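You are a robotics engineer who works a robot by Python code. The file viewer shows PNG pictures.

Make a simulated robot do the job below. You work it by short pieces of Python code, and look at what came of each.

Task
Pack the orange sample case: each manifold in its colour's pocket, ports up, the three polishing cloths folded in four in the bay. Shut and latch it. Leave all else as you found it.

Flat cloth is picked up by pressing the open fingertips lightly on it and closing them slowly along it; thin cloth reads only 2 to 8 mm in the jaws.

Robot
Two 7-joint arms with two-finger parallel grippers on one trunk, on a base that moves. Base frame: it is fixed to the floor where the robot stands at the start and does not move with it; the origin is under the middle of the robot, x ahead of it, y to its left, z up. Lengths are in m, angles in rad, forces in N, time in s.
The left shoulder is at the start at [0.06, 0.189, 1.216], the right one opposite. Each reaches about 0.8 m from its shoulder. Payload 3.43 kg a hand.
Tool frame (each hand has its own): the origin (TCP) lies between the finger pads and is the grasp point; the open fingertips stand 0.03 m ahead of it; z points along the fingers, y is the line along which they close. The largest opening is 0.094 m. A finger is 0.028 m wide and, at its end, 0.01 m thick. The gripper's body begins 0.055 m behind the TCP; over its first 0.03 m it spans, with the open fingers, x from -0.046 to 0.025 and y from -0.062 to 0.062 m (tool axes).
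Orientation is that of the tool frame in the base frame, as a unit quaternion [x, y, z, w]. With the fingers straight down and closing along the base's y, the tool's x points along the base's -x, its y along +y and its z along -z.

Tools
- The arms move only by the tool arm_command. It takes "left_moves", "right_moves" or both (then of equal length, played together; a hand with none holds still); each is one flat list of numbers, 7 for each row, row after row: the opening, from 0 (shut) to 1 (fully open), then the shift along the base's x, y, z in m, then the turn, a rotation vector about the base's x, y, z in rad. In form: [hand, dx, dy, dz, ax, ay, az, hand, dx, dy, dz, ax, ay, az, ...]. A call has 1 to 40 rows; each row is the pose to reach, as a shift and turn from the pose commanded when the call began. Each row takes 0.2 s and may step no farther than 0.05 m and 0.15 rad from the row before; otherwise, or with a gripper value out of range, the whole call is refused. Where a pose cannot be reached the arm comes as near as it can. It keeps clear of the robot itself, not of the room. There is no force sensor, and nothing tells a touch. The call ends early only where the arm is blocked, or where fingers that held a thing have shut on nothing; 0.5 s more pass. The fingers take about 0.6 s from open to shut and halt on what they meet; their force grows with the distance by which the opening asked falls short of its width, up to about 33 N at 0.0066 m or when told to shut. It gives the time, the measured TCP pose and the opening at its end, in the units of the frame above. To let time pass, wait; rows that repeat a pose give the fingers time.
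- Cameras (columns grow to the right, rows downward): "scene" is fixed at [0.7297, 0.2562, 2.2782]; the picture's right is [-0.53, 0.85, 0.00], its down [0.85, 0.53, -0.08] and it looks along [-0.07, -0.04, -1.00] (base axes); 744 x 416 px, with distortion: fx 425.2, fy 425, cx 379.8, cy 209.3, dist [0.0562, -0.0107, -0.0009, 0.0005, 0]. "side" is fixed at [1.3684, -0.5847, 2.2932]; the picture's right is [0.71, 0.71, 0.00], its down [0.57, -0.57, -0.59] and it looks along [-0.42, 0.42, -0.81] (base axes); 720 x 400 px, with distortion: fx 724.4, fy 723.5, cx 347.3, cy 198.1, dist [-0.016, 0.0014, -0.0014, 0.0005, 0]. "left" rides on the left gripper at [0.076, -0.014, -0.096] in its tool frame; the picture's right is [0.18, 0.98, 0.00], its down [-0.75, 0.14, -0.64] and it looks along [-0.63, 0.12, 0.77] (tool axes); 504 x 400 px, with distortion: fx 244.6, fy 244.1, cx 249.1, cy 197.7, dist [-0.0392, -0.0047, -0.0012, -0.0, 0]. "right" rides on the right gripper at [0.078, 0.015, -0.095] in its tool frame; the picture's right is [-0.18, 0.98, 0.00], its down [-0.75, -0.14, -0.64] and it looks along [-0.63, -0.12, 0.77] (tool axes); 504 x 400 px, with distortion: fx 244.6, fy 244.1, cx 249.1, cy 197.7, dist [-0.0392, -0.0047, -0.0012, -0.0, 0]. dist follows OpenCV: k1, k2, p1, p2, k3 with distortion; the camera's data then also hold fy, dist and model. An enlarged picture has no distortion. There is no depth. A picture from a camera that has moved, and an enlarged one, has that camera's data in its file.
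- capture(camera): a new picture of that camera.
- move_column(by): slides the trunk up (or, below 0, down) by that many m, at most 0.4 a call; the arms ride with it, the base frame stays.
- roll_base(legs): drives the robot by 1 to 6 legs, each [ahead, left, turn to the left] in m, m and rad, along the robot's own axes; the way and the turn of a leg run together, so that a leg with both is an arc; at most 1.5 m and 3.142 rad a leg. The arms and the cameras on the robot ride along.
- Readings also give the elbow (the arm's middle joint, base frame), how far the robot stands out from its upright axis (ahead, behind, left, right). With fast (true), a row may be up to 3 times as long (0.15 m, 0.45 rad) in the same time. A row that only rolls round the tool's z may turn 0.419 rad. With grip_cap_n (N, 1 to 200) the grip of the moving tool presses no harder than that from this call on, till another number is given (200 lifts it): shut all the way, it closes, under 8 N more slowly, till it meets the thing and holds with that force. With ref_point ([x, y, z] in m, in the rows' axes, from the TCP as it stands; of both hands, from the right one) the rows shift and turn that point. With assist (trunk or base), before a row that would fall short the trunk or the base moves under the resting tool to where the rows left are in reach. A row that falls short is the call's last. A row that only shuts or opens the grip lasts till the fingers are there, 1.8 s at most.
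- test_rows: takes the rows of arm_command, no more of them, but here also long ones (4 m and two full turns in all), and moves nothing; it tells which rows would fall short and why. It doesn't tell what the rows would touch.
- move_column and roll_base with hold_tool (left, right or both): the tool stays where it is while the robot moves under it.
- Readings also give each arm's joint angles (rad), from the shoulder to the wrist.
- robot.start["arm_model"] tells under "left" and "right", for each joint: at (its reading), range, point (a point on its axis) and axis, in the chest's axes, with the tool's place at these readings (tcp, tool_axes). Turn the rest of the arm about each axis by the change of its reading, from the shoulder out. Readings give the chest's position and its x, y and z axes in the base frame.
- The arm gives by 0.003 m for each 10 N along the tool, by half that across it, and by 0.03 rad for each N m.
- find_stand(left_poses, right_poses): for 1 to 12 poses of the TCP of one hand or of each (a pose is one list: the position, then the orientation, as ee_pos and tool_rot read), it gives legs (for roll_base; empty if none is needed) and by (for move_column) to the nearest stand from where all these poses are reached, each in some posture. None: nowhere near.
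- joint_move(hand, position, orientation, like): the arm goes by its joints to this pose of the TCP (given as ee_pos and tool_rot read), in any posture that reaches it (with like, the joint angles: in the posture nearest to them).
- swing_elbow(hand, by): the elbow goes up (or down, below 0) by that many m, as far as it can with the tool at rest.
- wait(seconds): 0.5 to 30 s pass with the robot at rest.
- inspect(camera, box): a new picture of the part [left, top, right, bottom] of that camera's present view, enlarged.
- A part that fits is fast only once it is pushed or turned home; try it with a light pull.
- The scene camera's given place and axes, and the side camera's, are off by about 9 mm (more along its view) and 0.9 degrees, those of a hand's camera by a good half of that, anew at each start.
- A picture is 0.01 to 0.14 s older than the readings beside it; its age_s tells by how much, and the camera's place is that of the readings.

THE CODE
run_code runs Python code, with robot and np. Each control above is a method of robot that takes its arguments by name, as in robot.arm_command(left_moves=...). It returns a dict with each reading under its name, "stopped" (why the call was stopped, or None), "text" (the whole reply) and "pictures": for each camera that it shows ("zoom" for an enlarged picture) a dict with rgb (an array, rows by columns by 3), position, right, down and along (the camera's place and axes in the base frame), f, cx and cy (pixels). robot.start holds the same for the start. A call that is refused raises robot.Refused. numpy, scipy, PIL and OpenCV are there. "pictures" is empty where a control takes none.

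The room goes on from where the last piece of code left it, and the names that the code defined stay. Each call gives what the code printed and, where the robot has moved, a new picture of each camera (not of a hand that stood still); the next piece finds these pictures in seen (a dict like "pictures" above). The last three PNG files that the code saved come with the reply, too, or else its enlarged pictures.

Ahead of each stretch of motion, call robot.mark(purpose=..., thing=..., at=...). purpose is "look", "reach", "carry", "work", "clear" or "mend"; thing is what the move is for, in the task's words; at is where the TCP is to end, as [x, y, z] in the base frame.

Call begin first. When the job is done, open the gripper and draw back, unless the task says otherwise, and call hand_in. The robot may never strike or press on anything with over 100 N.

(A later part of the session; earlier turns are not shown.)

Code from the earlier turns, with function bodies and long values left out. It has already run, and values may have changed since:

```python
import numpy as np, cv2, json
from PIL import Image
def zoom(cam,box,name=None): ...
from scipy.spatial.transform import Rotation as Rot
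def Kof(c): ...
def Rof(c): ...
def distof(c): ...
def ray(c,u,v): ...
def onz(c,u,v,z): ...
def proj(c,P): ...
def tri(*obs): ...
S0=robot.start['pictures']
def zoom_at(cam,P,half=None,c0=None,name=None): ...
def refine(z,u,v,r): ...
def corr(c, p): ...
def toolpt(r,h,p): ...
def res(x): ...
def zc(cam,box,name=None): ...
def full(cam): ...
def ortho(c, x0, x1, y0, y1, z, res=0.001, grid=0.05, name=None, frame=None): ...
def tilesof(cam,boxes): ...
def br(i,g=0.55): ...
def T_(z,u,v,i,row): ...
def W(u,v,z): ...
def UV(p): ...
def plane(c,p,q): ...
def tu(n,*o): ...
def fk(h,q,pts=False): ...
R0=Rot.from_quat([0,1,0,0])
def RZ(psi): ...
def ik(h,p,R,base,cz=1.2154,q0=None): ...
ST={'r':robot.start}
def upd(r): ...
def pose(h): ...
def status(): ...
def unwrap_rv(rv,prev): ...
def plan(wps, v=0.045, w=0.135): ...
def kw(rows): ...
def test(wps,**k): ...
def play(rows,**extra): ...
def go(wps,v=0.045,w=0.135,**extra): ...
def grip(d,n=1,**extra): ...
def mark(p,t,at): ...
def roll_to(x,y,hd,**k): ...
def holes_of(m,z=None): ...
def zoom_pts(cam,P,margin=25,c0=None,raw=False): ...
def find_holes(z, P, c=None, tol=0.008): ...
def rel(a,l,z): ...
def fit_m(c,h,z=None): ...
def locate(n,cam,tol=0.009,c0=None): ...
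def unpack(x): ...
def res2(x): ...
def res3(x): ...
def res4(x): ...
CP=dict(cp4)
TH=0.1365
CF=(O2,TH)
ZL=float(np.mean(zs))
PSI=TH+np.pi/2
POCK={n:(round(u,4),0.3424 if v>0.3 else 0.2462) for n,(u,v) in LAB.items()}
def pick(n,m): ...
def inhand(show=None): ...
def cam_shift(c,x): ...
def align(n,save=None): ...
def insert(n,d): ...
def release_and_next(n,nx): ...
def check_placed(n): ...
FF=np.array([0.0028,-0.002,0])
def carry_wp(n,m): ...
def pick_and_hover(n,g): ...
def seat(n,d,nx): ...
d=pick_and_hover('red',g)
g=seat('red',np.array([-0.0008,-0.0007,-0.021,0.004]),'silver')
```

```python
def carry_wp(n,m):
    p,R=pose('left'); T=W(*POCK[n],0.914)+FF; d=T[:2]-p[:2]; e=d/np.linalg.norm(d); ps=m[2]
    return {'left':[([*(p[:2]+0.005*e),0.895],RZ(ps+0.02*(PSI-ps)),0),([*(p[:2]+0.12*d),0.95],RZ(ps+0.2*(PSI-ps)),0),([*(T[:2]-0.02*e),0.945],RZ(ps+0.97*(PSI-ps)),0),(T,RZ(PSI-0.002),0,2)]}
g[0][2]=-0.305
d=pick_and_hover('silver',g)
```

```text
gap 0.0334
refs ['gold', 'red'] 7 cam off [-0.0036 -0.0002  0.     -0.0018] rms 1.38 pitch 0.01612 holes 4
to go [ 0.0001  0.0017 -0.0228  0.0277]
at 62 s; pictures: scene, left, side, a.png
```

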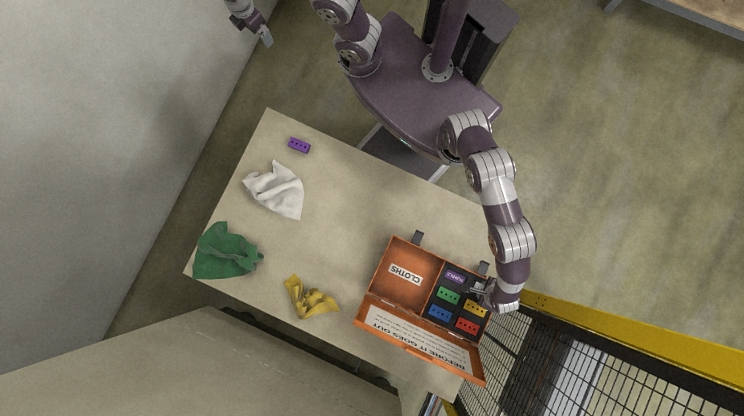

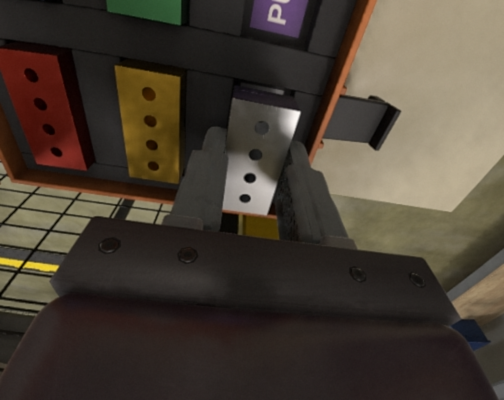

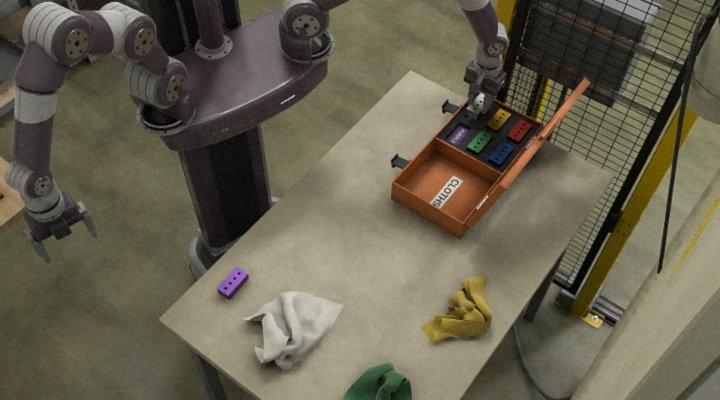

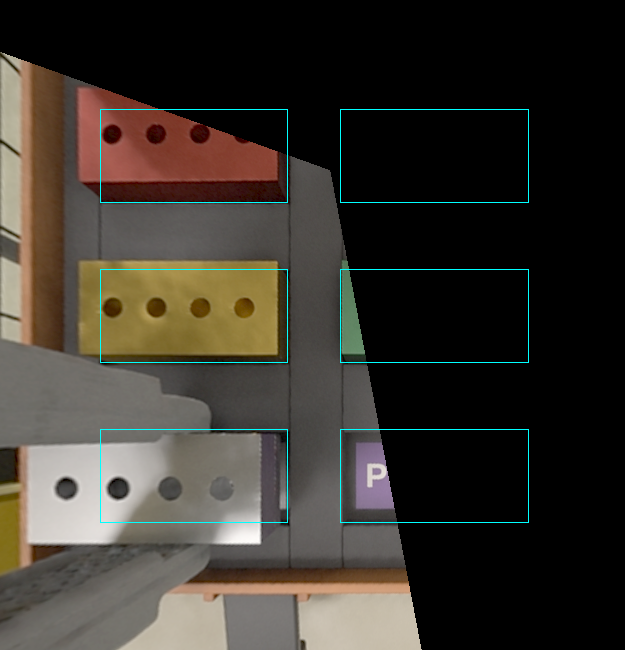

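```python
X0=np.array([-0.0031,0.0009,-0.0019,-0.001])
def overlay(n,x=X0):
    z=zc('left',[60,0,440,302]); c=cam_shift(z,x); p,R=pose('left'); u,v=POCK[n]
    bx=(u-0.045,u+0.09,v-0.075,v+0.06); out=[]; rs=0.0002
    for zz,(hu,hv) in [(ZL+0.012,(0.0185,0.0375)),(p[2]+x[2]-0.0194,(0.017,0.036))]:
        im=br(ortho(c,*bx,zz,res=rs,grid=0,frame=CF)).copy()
        for q,(a,b) in POCK.items(): cv2.rectangle(im,(int((bx[3]-b-hv)/rs),int((bx[1]-a-hu)/rs)),(int((bx[3]-b+hv)/rs),int((bx[1]-a+hu)/rs)),(0,255,255),1)
        out.append(im)
    Image.fromarray(np.hstack(out)).save('a.png'); print(UV(p+x[:3]),POCK[n],(R*R0.inv()).as_rotvec(),PSI)
overlay('silver')
```

```text
[0.0393 0.341  0.9123] (np.float64(0.0396), 0.3424) [-0.0023  0.0023  1.6996] 1.7072963267948966
at 62 s; pictures: a.png
```

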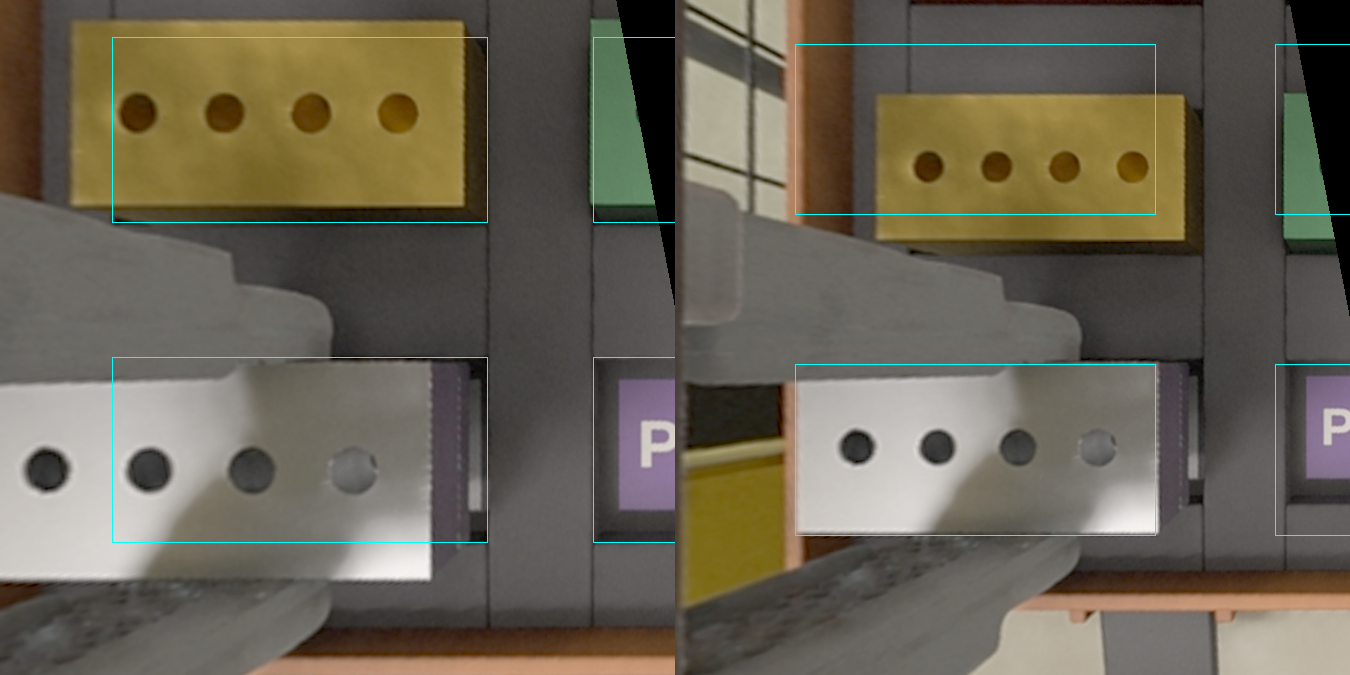

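```python
p0=pose('left')[0]; insert('silver',np.array([-0.0005,0.0003,-0.0208,0.003])); overlay('silver')
if pose('left')[0][2]-p0[2]<-0.0185: g=release_and_next('silver','purple'); status()
```

```text
moved [-0.0008  0.0001 -0.0203] wanted [-0.0005  0.0003] -0.02 gap 0.0334
[0.0385 0.3412 0.892 ] (np.float64(0.0396), 0.3424) [-0.      0.0023  1.6996] 1.7072963267948966
placed silver scene off [ 0.0001 -0.0009  0.0001] 4
placed silver side off [-0.0001 -0.0007 -0.0015] 4
hole z [np.float64(0.8725), np.float64(0.8724), np.float64(0.8726), np.float64(0.8725)]
purple left [ 0.5844 -0.1874  1.7573] d [-0.0011 -0.0031  0.    ] pitch 0.0161 4
left [ 0.5852 -0.1844  0.8713] uv [-0.1466 -0.4317  0.8713] rot [-0.0046 -0.0068  1.7549] gap 0.0564 q [-0.965, 1.168, 0.321, 0.951, -0.01, 0.698, 2.889]
right [ 0.3845 -0.4291  1.0506] uv [-0.3787 -0.6468  1.0506] rot [ 0.008  -0.008  -0.1641] gap 0.094 q [1.178, 0.251, 0.471, 1.874, 0.019, 0.548, -1.192]
t 69.6 base [0.2727, 0.0992, -0.168] chest [0.276, 0.0967, 1.2208] stopped None
at 70 s; pictures: scene, left, side, a.png
```

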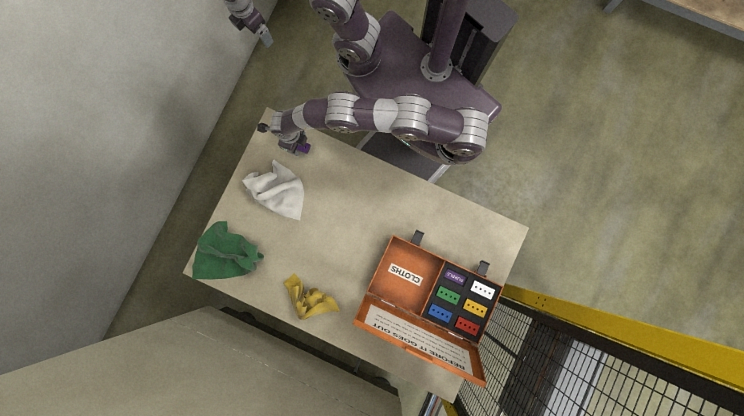

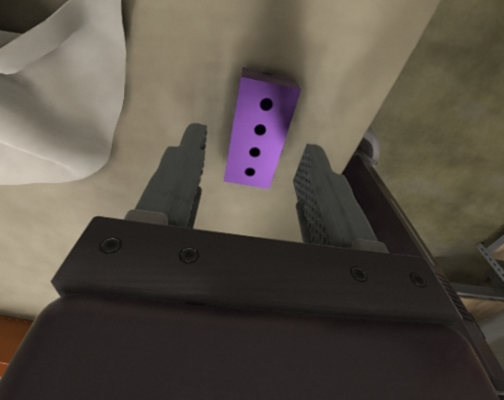

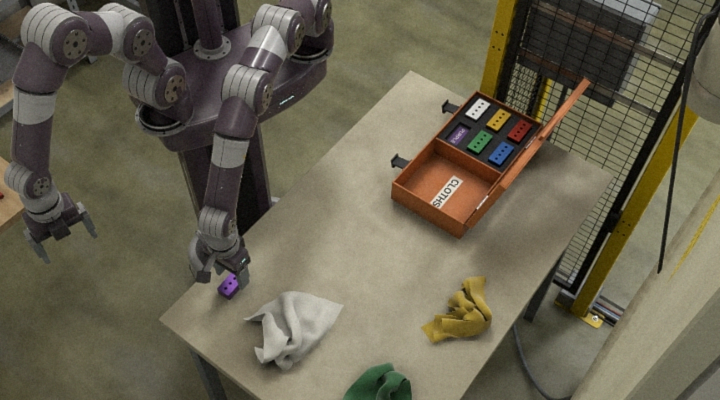

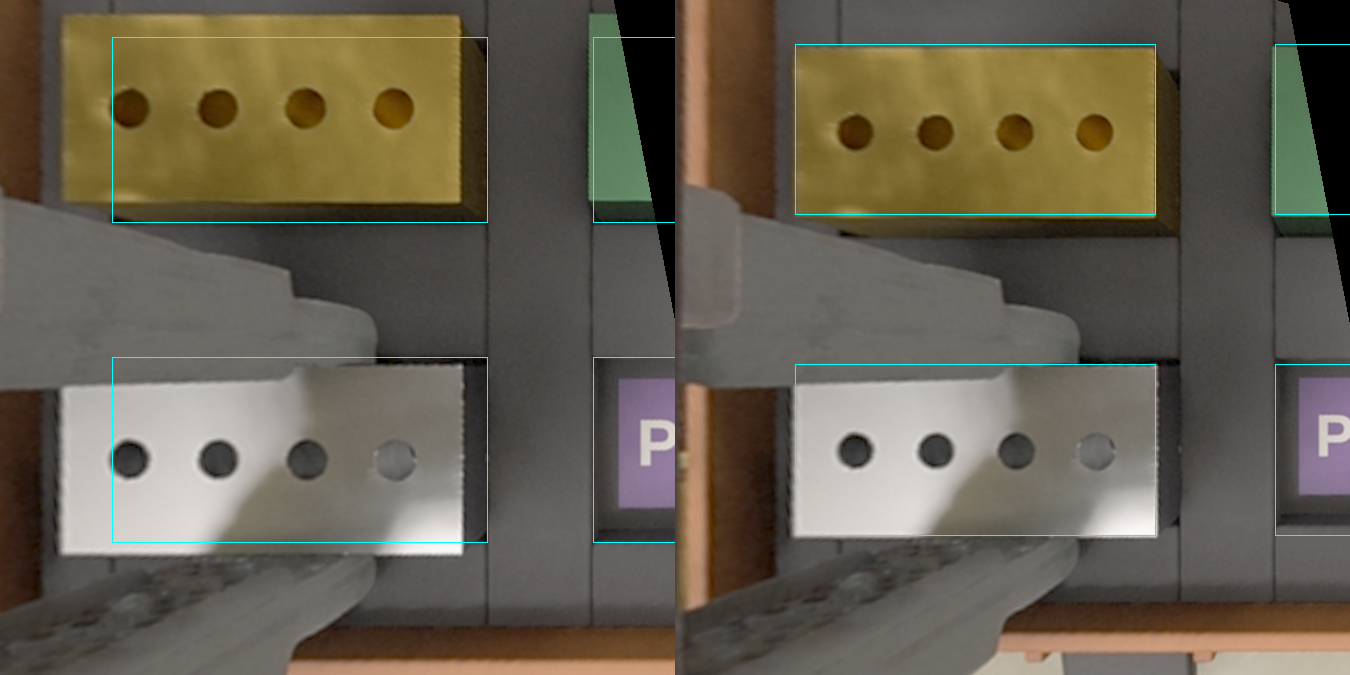

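```python
d=pick_and_hover('purple',g); overlay('purple')
```

```text
gap 0.0333
refs ['blue', 'green'] 7 cam off [-0.0032 -0.0003  0.0004 -0.0003] rms 1.56 pitch 0.01623 holes 4
to go [-0.0007  0.0016 -0.0227 -0.007 ]
[0.0396 0.2458 0.9118] (np.float64(0.0396), 0.2462) [0.0023 0.0045 1.7081] 1.7072963267948966
at 77 s; pictures: scene, left, side, a.png
```

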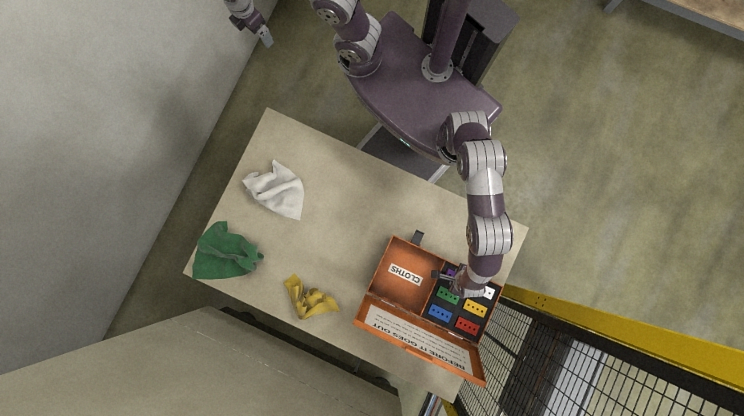

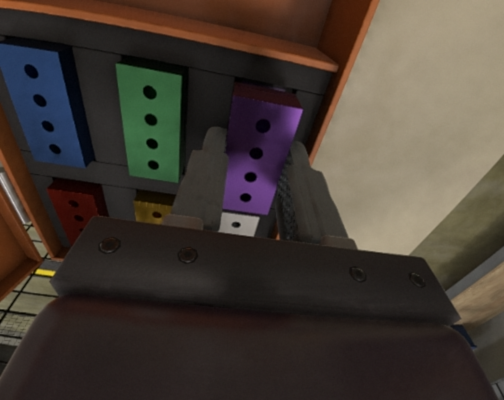

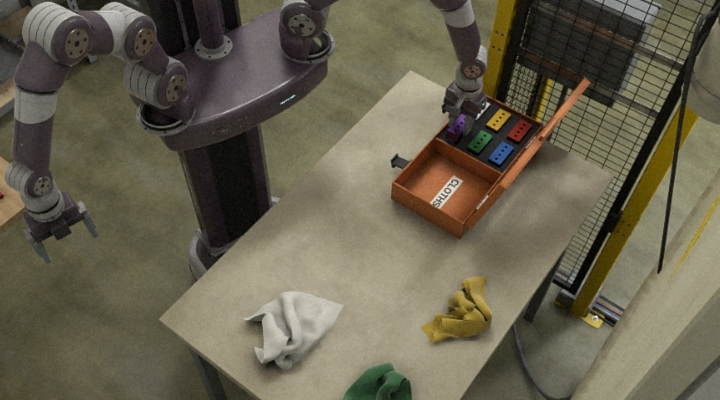

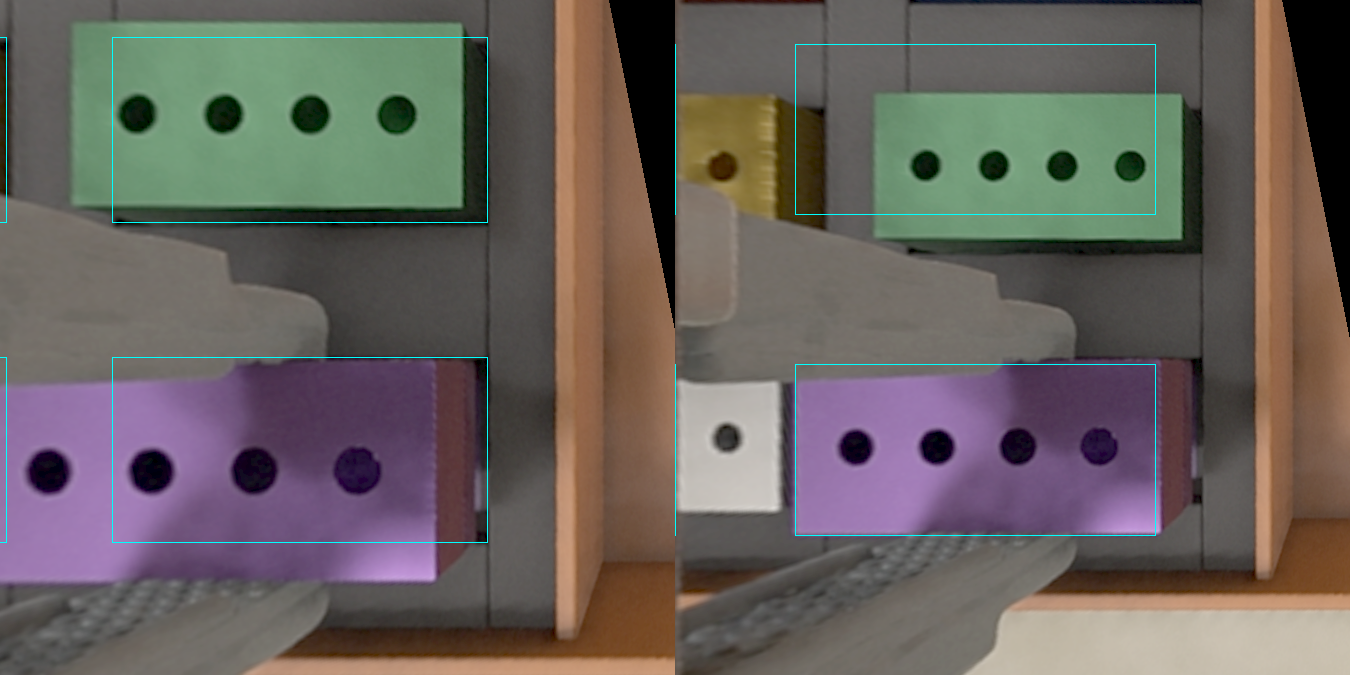

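```python
p0=pose('left')[0]; insert('purple',np.array([-0.0006,0.0013,-0.0215,-0.002])); overlay('purple')
fs=full('scene'); fd=full('side')
def cloth_views(x0,x1,y0,y1,z=0.81,res=0.0005,name=None,side=True):
    P=np.array([[x,y,z] for x in (x0,x1) for y in (y0,y1)]); xm,ym=(x0+x1)/2,(y0+y1)/2
    cs=[zoom_pts('scene',P,margin=2,c0=fs)]
    for a in ((x0,xm),(xm,x1)):
        for b in ((y0,ym),(ym,y1)):
            cs.append(zoom_pts('scene',np.array([[x,y,z] for x in a for y in b]),margin=2,c0=fs))
    ims=[ortho(cs,x0,x1,y0,y1,z,res=res)]
    if side:
        c2=zoom_pts('side',P,margin=2,c0=fd); ims.append(ortho(c2,x0,x1,y0,y1,z,res=res))
    im=br(np.hstack(ims),0.8)
    if name: Image.fromarray(im).save(name)
    return cs
cloth_views(0.63,0.88,-0.32,0.0,name='b.png',res=0.0004); cloth_views(0.90,1.18,-0.33,0.29,name='c.png',side=False,res=0.0004);
```

```text
moved [-0.0012  0.0014 -0.0205] wanted [-0.0006  0.0013] -0.0207 gap 0.0333
[0.0386 0.2473 0.8913] (np.float64(0.0396), 0.2462) [-0.      0.0023  1.7068] 1.7072963267948966
at 78 s; pictures: scene, left, side, a.png, b.png, c.png
```

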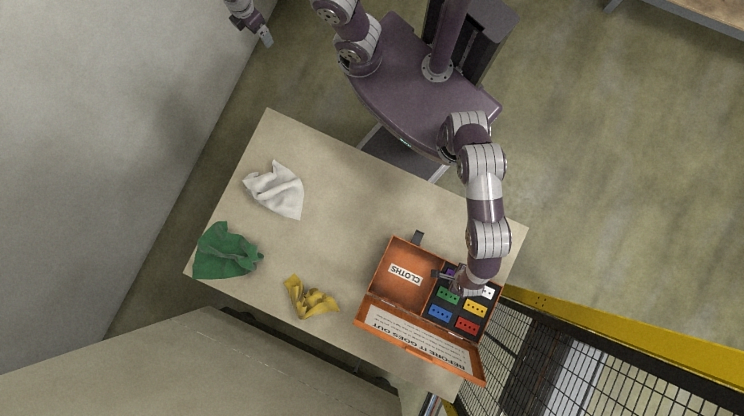

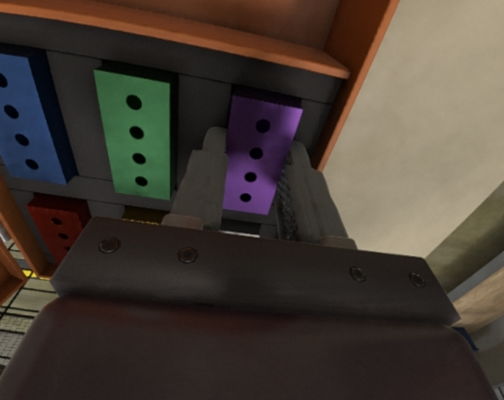

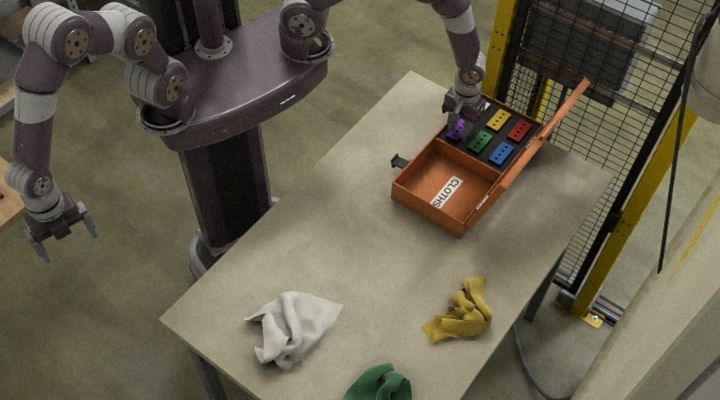

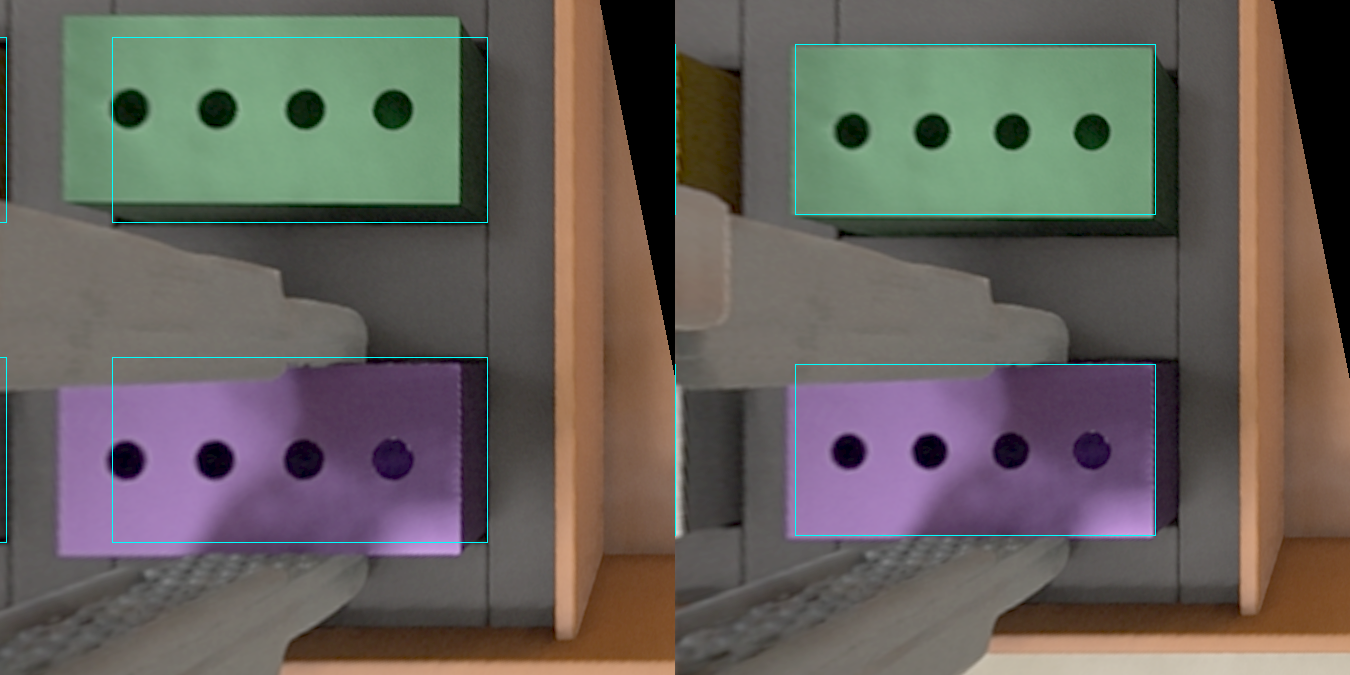

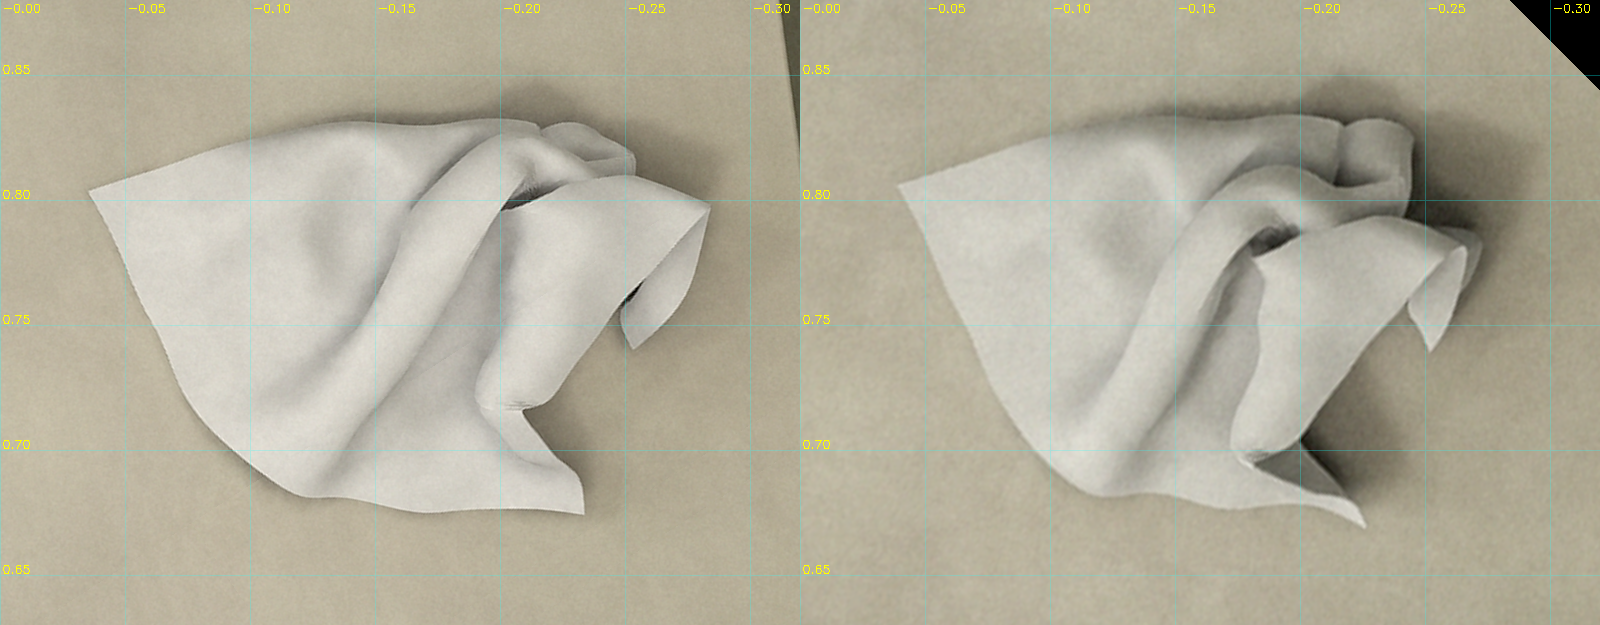

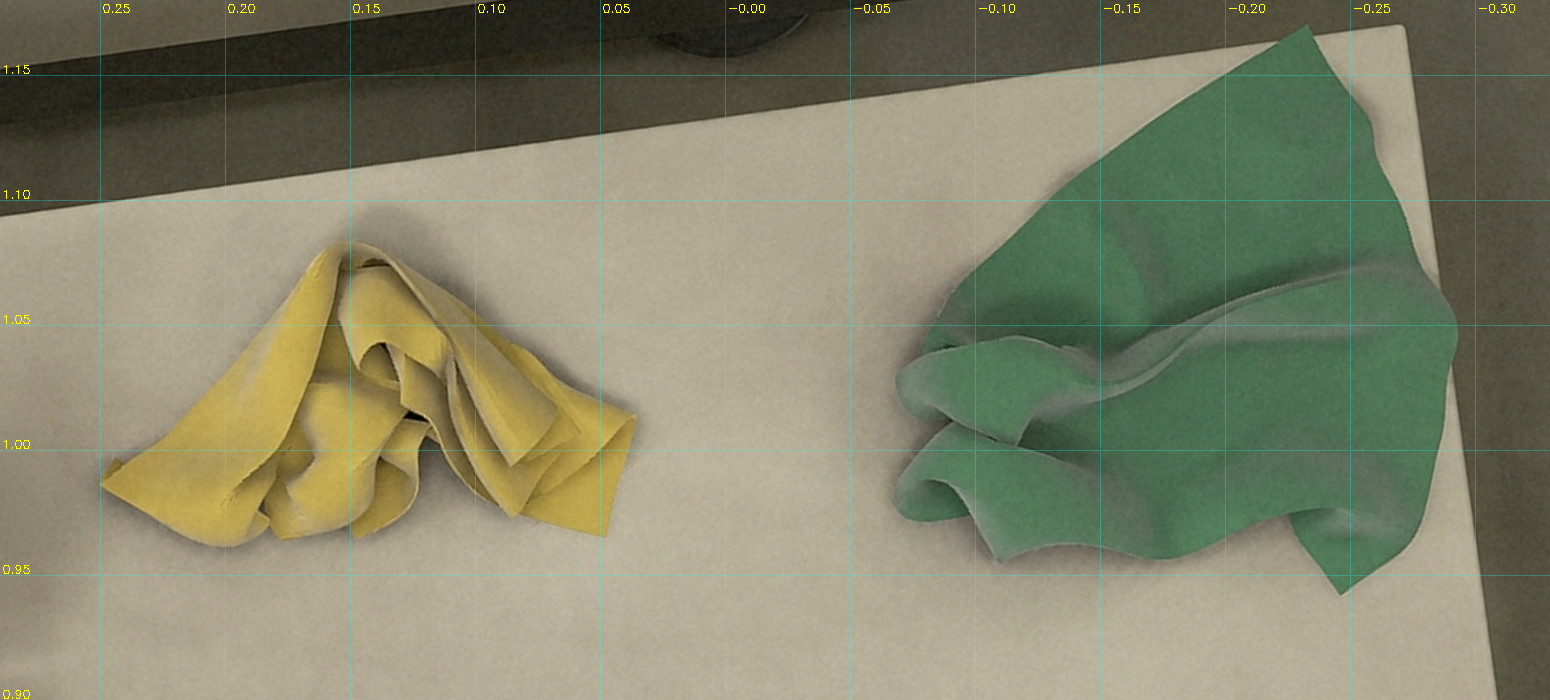

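```python
cr0=corr(S0['right'],CP['right']); cl0=corr(S0['left'],CP['left'])
print('leg foot R',UV(onz(cr0,207,93,0)),'leg foot L',UV(onz(cr0,422,24,0)),UV(onz(cl0,316,32,0)),UV(onz(cl0,78,22,0)))
cr=full('right'); print(UV(onz(cr,284,62,0)))
B2=[*W(-0.385,-0.28,0)[:2],TH]; print(B2)
A=np.array([0.8035,-0.037]); eA=np.array([-0.91,-0.415]); nA=np.array([0.415,-0.91])
Bc=np.array([0.6755,-0.230]); eB=np.array([0.0,1.0]); nB=np.array([1.0,0.0])
gA=A+0.024*eA+0.015*nA; gB=Bc+0.022*eB+0.012*nB; psA=np.arctan2(-eA[1],-eA[0])-np.pi/2; psB=0.0
print(gA,psA,gB,UV(gA),UV(gB))
print(ik('left',[*gA,0.832],RZ(psA),B2)); print(ik('right',[*gB,0.832],RZ(psB),B2))
for u,z in [(-0.06,0.84),(-0.03,1.13),(0.12,0.93)]:
    print(u,z,ik('left',W(u,-0.17,z),RZ(TH),B2),ik('right',W(u,-0.39,z),RZ(TH),B2))
for u,v,z in [(0.1,0.16,0.85),(0.1,0.03,0.95),(0.1,0.16,1.12)]: print(ik('left',W(u,v,z),RZ(TH),B2))
```

```text
leg foot R [-0.1961 -0.5543  0.    ] leg foot L [-0.1828  0.3604  0.    ] [-0.1747  0.3681  0.    ] [-0.1704 -0.5382  0.    ]
[-0.2042 -0.5756  0.    ]
[np.float64(0.3283780606100999), np.float64(-0.06655145654156214), 0.1365]
[ 0.7879 -0.0606] -1.1429276261961943 [ 0.6875 -0.208 ] [ 0.071  -0.3366  0.    ] [-0.0485 -0.469   0.    ]
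(array([-0.5514,  1.1697,  0.3116,  1.1628,  0.0032,  0.4985, -0.7307]), np.float64(1.3701062012787039e-06))
(array([-0.0024,  0.7887,  0.6808,  1.7846,  0.0074, -0.111 ,  0.1317]), np.float64(2.693123479581418e-06))
-0.06 0.84 (array([-0.2845,  0.7279,  0.7353,  1.7668, -0.0144, -0.0871,  0.2989]), np.float64(8.964838360955513e-06)) (array([-0.2903,  0.759 ,  0.682 ,  1.802 ,  0.0033, -0.0998,  0.2872]), np.float64(1.6217579028537125e-06))
-0.03 1.13 (array([-0.2559,  0.0474,  0.3281,  2.0198,  0.0017,  0.7477,  0.2547]), np.float64(2.5248655155843927e-06)) (array([-0.2627,  0.0898,  0.254 ,  2.0616, -0.0004,  0.7377,  0.2632]), np.float64(7.139932100763688e-07))
0.12 0.93 (array([-0.1726,  0.8576,  0.3421,  1.3824,  0.002 ,  0.5609,  0.1709]), np.float64(1.9667936812905113e-06)) (array([-0.1766,  0.8899,  0.2739,  1.4277, -0.0009,  0.5516,  0.1775]), np.float64(2.2117246604092266e-06))
(array([ 0.5336,  1.2194,  0.2358,  1.0692, -0.0002,  0.6191, -0.5333]), np.float64(1.9459545757056917e-06))
(array([ 0.2787,  0.7817,  0.3522,  1.4451,  0.0006,  0.5645, -0.2791]), np.float64(4.081841134456735e-07))
(array([ 0.5335,  0.816 , -0.2151,  1.5372, -0.0002,  0.9499, -0.5332]), np.float64(0.012333874027126476))
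at 78 s; pictures: none, as the robot has not moved
```

```python
B2=[*W(-0.385,-0.26,0)[:2],TH]
def to_now(p,psi,B):
    # the pose that becomes (p,psi) once the base stands at B
    Bn=ST['r']['robot x, y, heading']; d=Rot.from_rotvec([0,0,-B[2]]).apply([p[0]-B[0],p[1]-B[1],0])
    return rel(d[0],d[1],p[2]),psi-B[2]+Bn[2]
pl,sl=to_now([*gA,0.95],psA,B2); pr,sr=to_now([*gB,0.95],psB,B2); print(pl,sl,pr,sr)
p,R=pose('left'); q,Rq=pose('right')
mark('clear','purple manifold',p+[0,0,0.03]); grip({'left':0.44})
wp={'left':[(p+[0,0,0.028],RZ(PSI),0.44),([p[0],p[1]-0.04,0.95],RZ(PSI-0.2),0.44),((p+pl)/2*[1,1,0]+[0,0,0.96],RZ((PSI+sl)/2),0.4),(pl,RZ(sl),0.38)],
    'right':[(q,Rq,1.0),(q+[0.02,0.01,0],Rq,0.9),(rel(0.30,-0.36,1.0),RZ(-0.25),0.6),(pr,RZ(sr),0.38)]}
t=test(wp)
if 'every row is in reach' in t['text']:
    mark('reach','white polishing cloth',pl); go(wp); check_placed('purple')
    mark('reach','white polishing cloth',[*gA,0.95]); roll_to(*B2); status()
```

```text
[ 0.7095 -0.0526  0.95  ] -1.4474276261961943 [ 0.5695 -0.1631  0.95  ] -0.3045
rows 26
every row is in reach
placed purple scene off [ 0.0009 -0.0006  0.0165] 4
placed purple side off [ 0.0006 -0.0003  0.0166] 4
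hole z [np.float64(0.8726), np.float64(0.8726), np.float64(0.8727), np.float64(0.8727)]
[0.05546240483083345, -0.14564739276435318, 0.3045] None
left [ 0.7886 -0.0596  0.9488] uv [ 0.0719 -0.3357  0.9488] rot [ 0.0021  0.0063 -1.1433] gap 0.0352 q [-0.602, 0.834, 0.412, 1.222, -0.003, 0.675, -0.684]
right [ 0.6889 -0.208   0.9492] uv [-0.0471 -0.4692  0.9492] rot [-0.006  0.004  0.002] gap 0.037 q [0.079, 0.321, 0.735, 1.965, -0.054, 0.124, 0.119]
t 86.8 base [0.3251, -0.0468, 0.145] chest [0.3309, -0.0471, 1.2205] stopped None
at 87 s; pictures: scene, right, left, side, 202_zoom.png, 203_zoom.png
```

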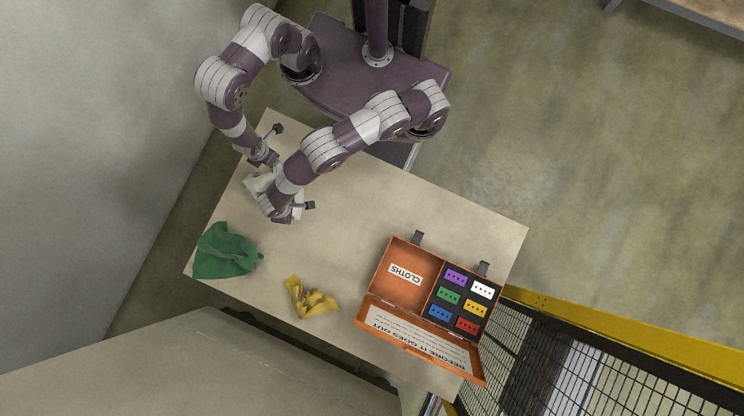

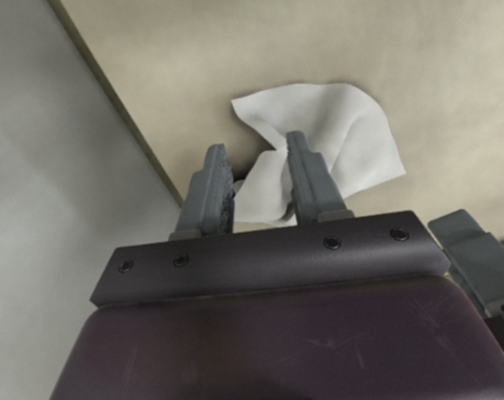

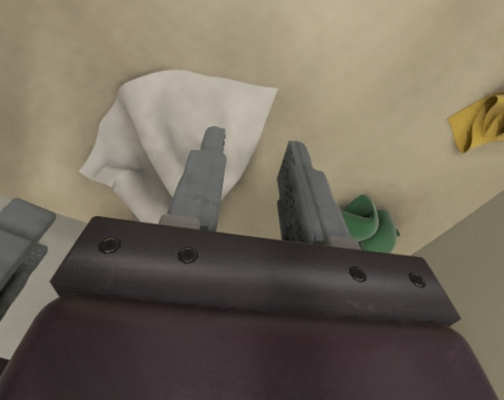

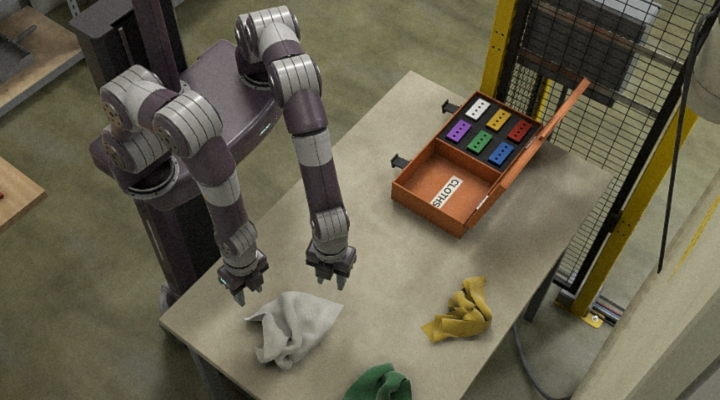

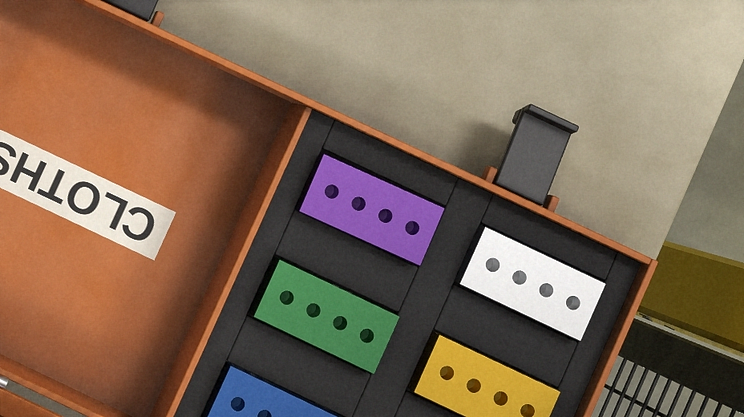

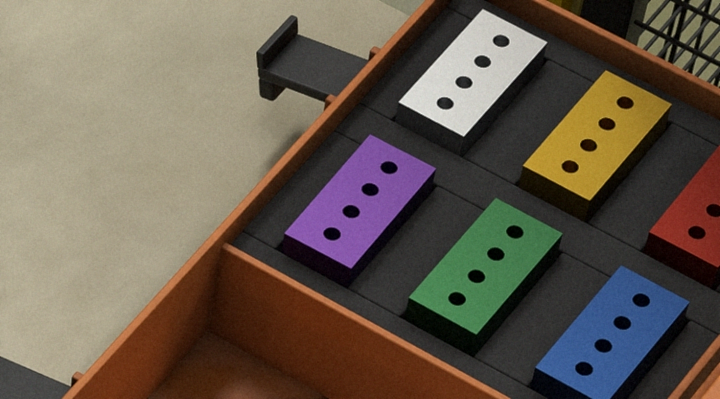

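```python
def fingers_on(im,p,psi,gap,x1,y1,res,col=(255,0,0)):
    ex=np.array([np.cos(psi),np.sin(psi)]); ey=np.array([-ex[1],ex[0]])
    for s in (1,-1):
        Q=[np.array(p[:2])+a*ex+s*b*ey for a,b in [(-.014,gap/2),(.014,gap/2),(.014,gap/2+.01),(-.014,gap/2+.01)]]
        cv2.polylines(im,[np.array([[(y1-q[1])/res,(x1-q[0])/res] for q in Q],np.int32)],True,col,1)
def hview(h,ctr,z,half=0.08,res=0.0004,g=None,gam=0.8):
    c0=full(h); P=np.array([[ctr[0]+a*half,ctr[1]+b*half,z] for a in(-1,1) for b in(-1,1)])
    cs=[c0]
    try: cs.append(zoom_pts(h,P,margin=2,c0=c0))
    except Exception as e: print(e)
    im=br(ortho(cs,ctr[0]-half,ctr[0]+half,ctr[1]-half,ctr[1]+half,z,res=res,grid=0.02),gam).copy()
    if g is not None: fingers_on(im,g[0],g[1],g[2],ctr[0]+half,ctr[1]+half,res)
    return im[:int(2*half/res),:int(2*half/res)]
Image.fromarray(np.hstack([hview('left',gA,0.806,res=0.00025,g=(gA,psA,0.036)),hview('right',gB,0.818,res=0.00025,g=(gB,psB,0.036))])).save('a.png')
cl=full('left'); cr=full('right'); fd=full('side'); fs=full('scene')
zA=zoom_pts('side',np.array([[*A,0.806]]),c0=fd); zB=zoom_pts('side',np.array([[*Bc,0.82]]),c0=fd)
print('A',tri((cl,277,89),(cr,406,174)), 'B',tri((cl,79,172),(cr,230,100)))
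```

```text
A (array([ 0.8045, -0.0388,  0.8035]), [0.0011, 0.0011]) B (array([ 0.6754, -0.2309,  0.8231]), [0.0006, 0.0006])
at 87 s; pictures: a.png
```

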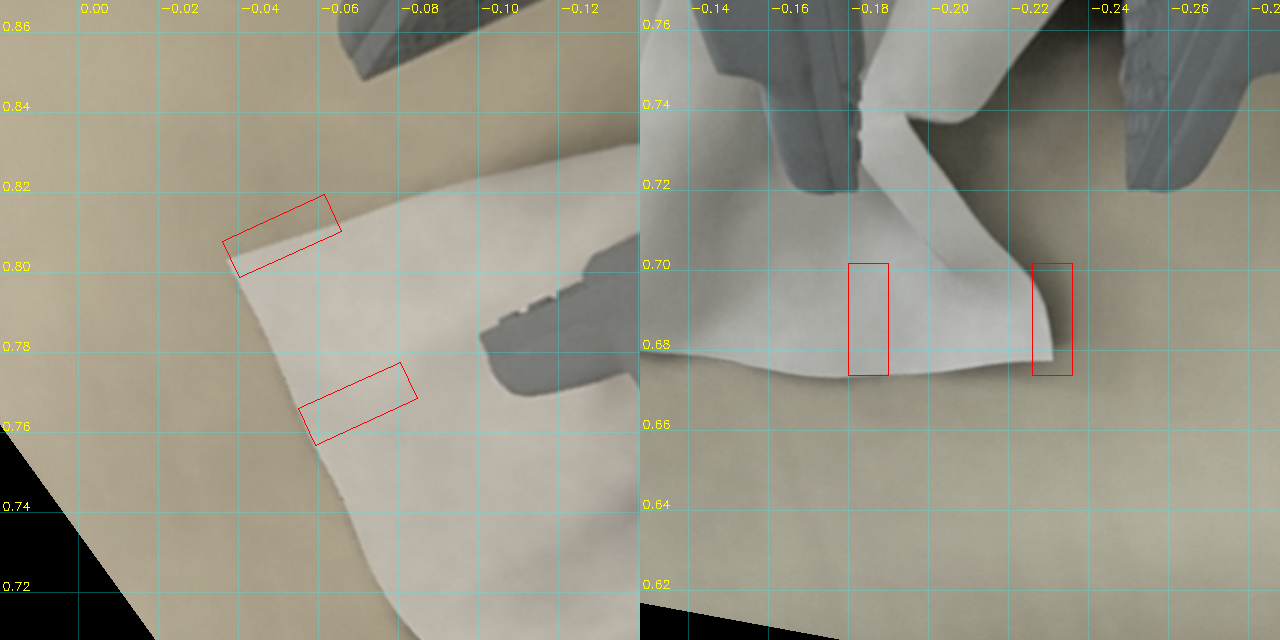

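```python
gA2=gA+0.003*eA; gB2=gB+np.array([0,0.001])
mark('reach','white polishing cloth',[*gA2,0.832])
wp={'left':[([*gA2,0.845],RZ(psA),0.38),([*gA2,0.832],None,None,3)],'right':[([*gB2,0.845],RZ(psB),0.38),([*gB2,0.832],None,None,3)]}
go(wp); status()
zl=zc('left',[170,70,350,213]); zr_=zc('right',[170,70,350,213])
Image.fromarray(np.hstack([zl['rgb'],zr_['rgb']])).save('a.png'); zoom('side',[230,280,370,358],'b.png');
```

```text
left [ 0.7848 -0.0618  0.8359] uv [ 0.0678 -0.3374  0.8359] rot [-0.0021 -0.0063 -1.1433] gap 0.0352 q [-0.607, 1.134, 0.428, 1.038, 0.003, 0.536, -0.684]
right [ 0.6866 -0.2058  0.8336] uv [-0.0491 -0.4667  0.8336] rot [0.    0.002 0.002] gap 0.0349 q [0.079, 0.529, 1.131, 1.477, -0.171, 0.007, 0.236]
t 88.5 base [0.3251, -0.0468, 0.145] chest [0.3294, -0.0462, 1.2209] stopped None
at 89 s; pictures: scene, right, left, side, a.png, b.png
```

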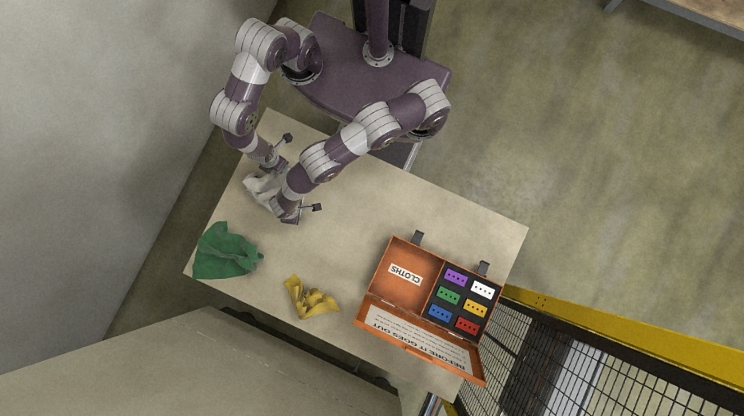

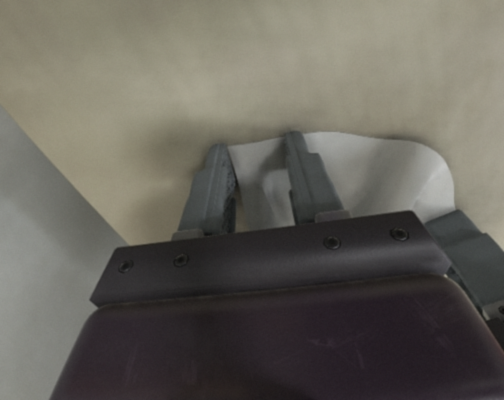

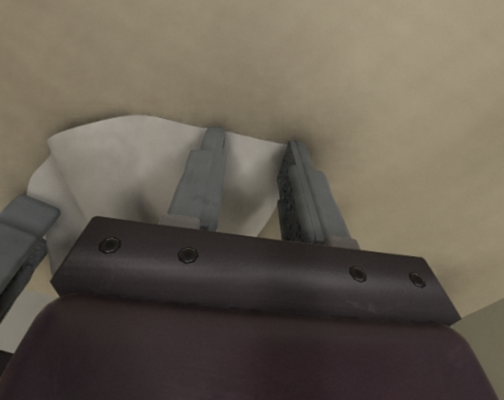

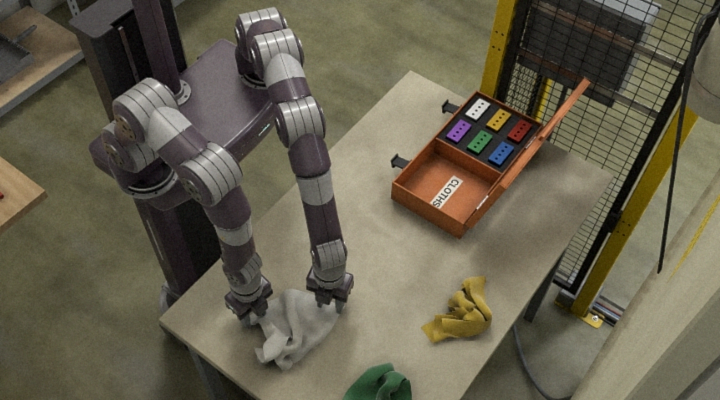

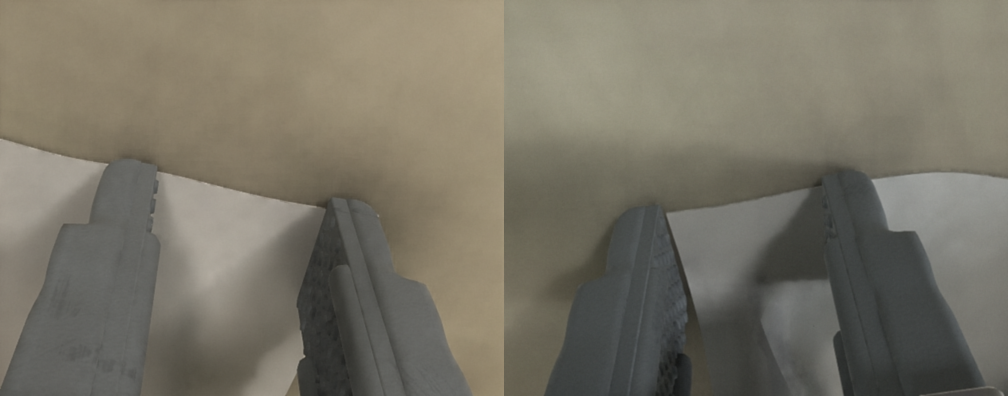

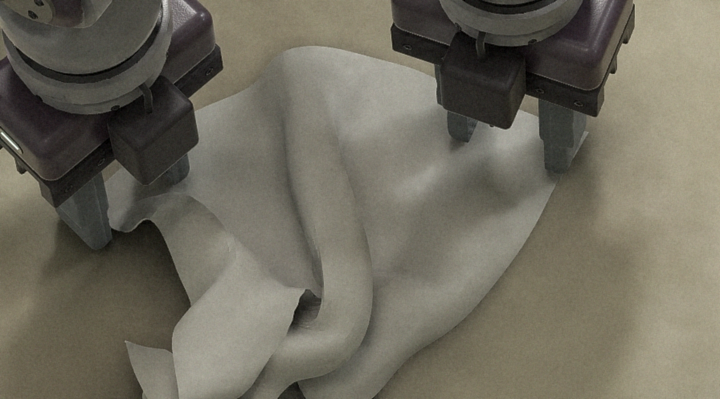

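```python
mark('work','white polishing cloth',[*gA2,0.835])
os_=[0.33,0.26,0.19,0.12,0.0]
r=play({'left':np.array([[o,0,0,0.0015,0,0,0] for o in os_]),'right':np.array([[o,0,0,0,0,0,0] for o in os_])}); status()
def hands_zoom(name='a.png',box=[170,70,350,213]):
    zl=zc('left',box); zr_=zc('right',box); Image.fromarray(br(np.hstack([zl['rgb'],zr_['rgb']]),0.75)).save(name)
hands_zoom(); zoom('side',[230,280,370,358],'b.png');
```

```text
left [ 0.7848 -0.0614  0.8359] uv [ 0.0679 -0.337   0.8359] rot [ 0.0021 -0.0085 -1.1433] gap 0.0018 q [-0.609, 1.131, 0.429, 1.042, 0.0, 0.532, -0.681]
right [ 0.6868 -0.2056  0.8335] uv [-0.0488 -0.4665  0.8335] rot [0.    0.    0.002] gap 0.0025 q [0.079, 0.52, 1.145, 1.468, -0.161, 0.007, 0.227]
t 95.2 base [0.3251, -0.0468, 0.145] chest [0.3298, -0.0462, 1.2208] stopped None
at 95 s; pictures: scene, right, left, side, a.png, b.png
```

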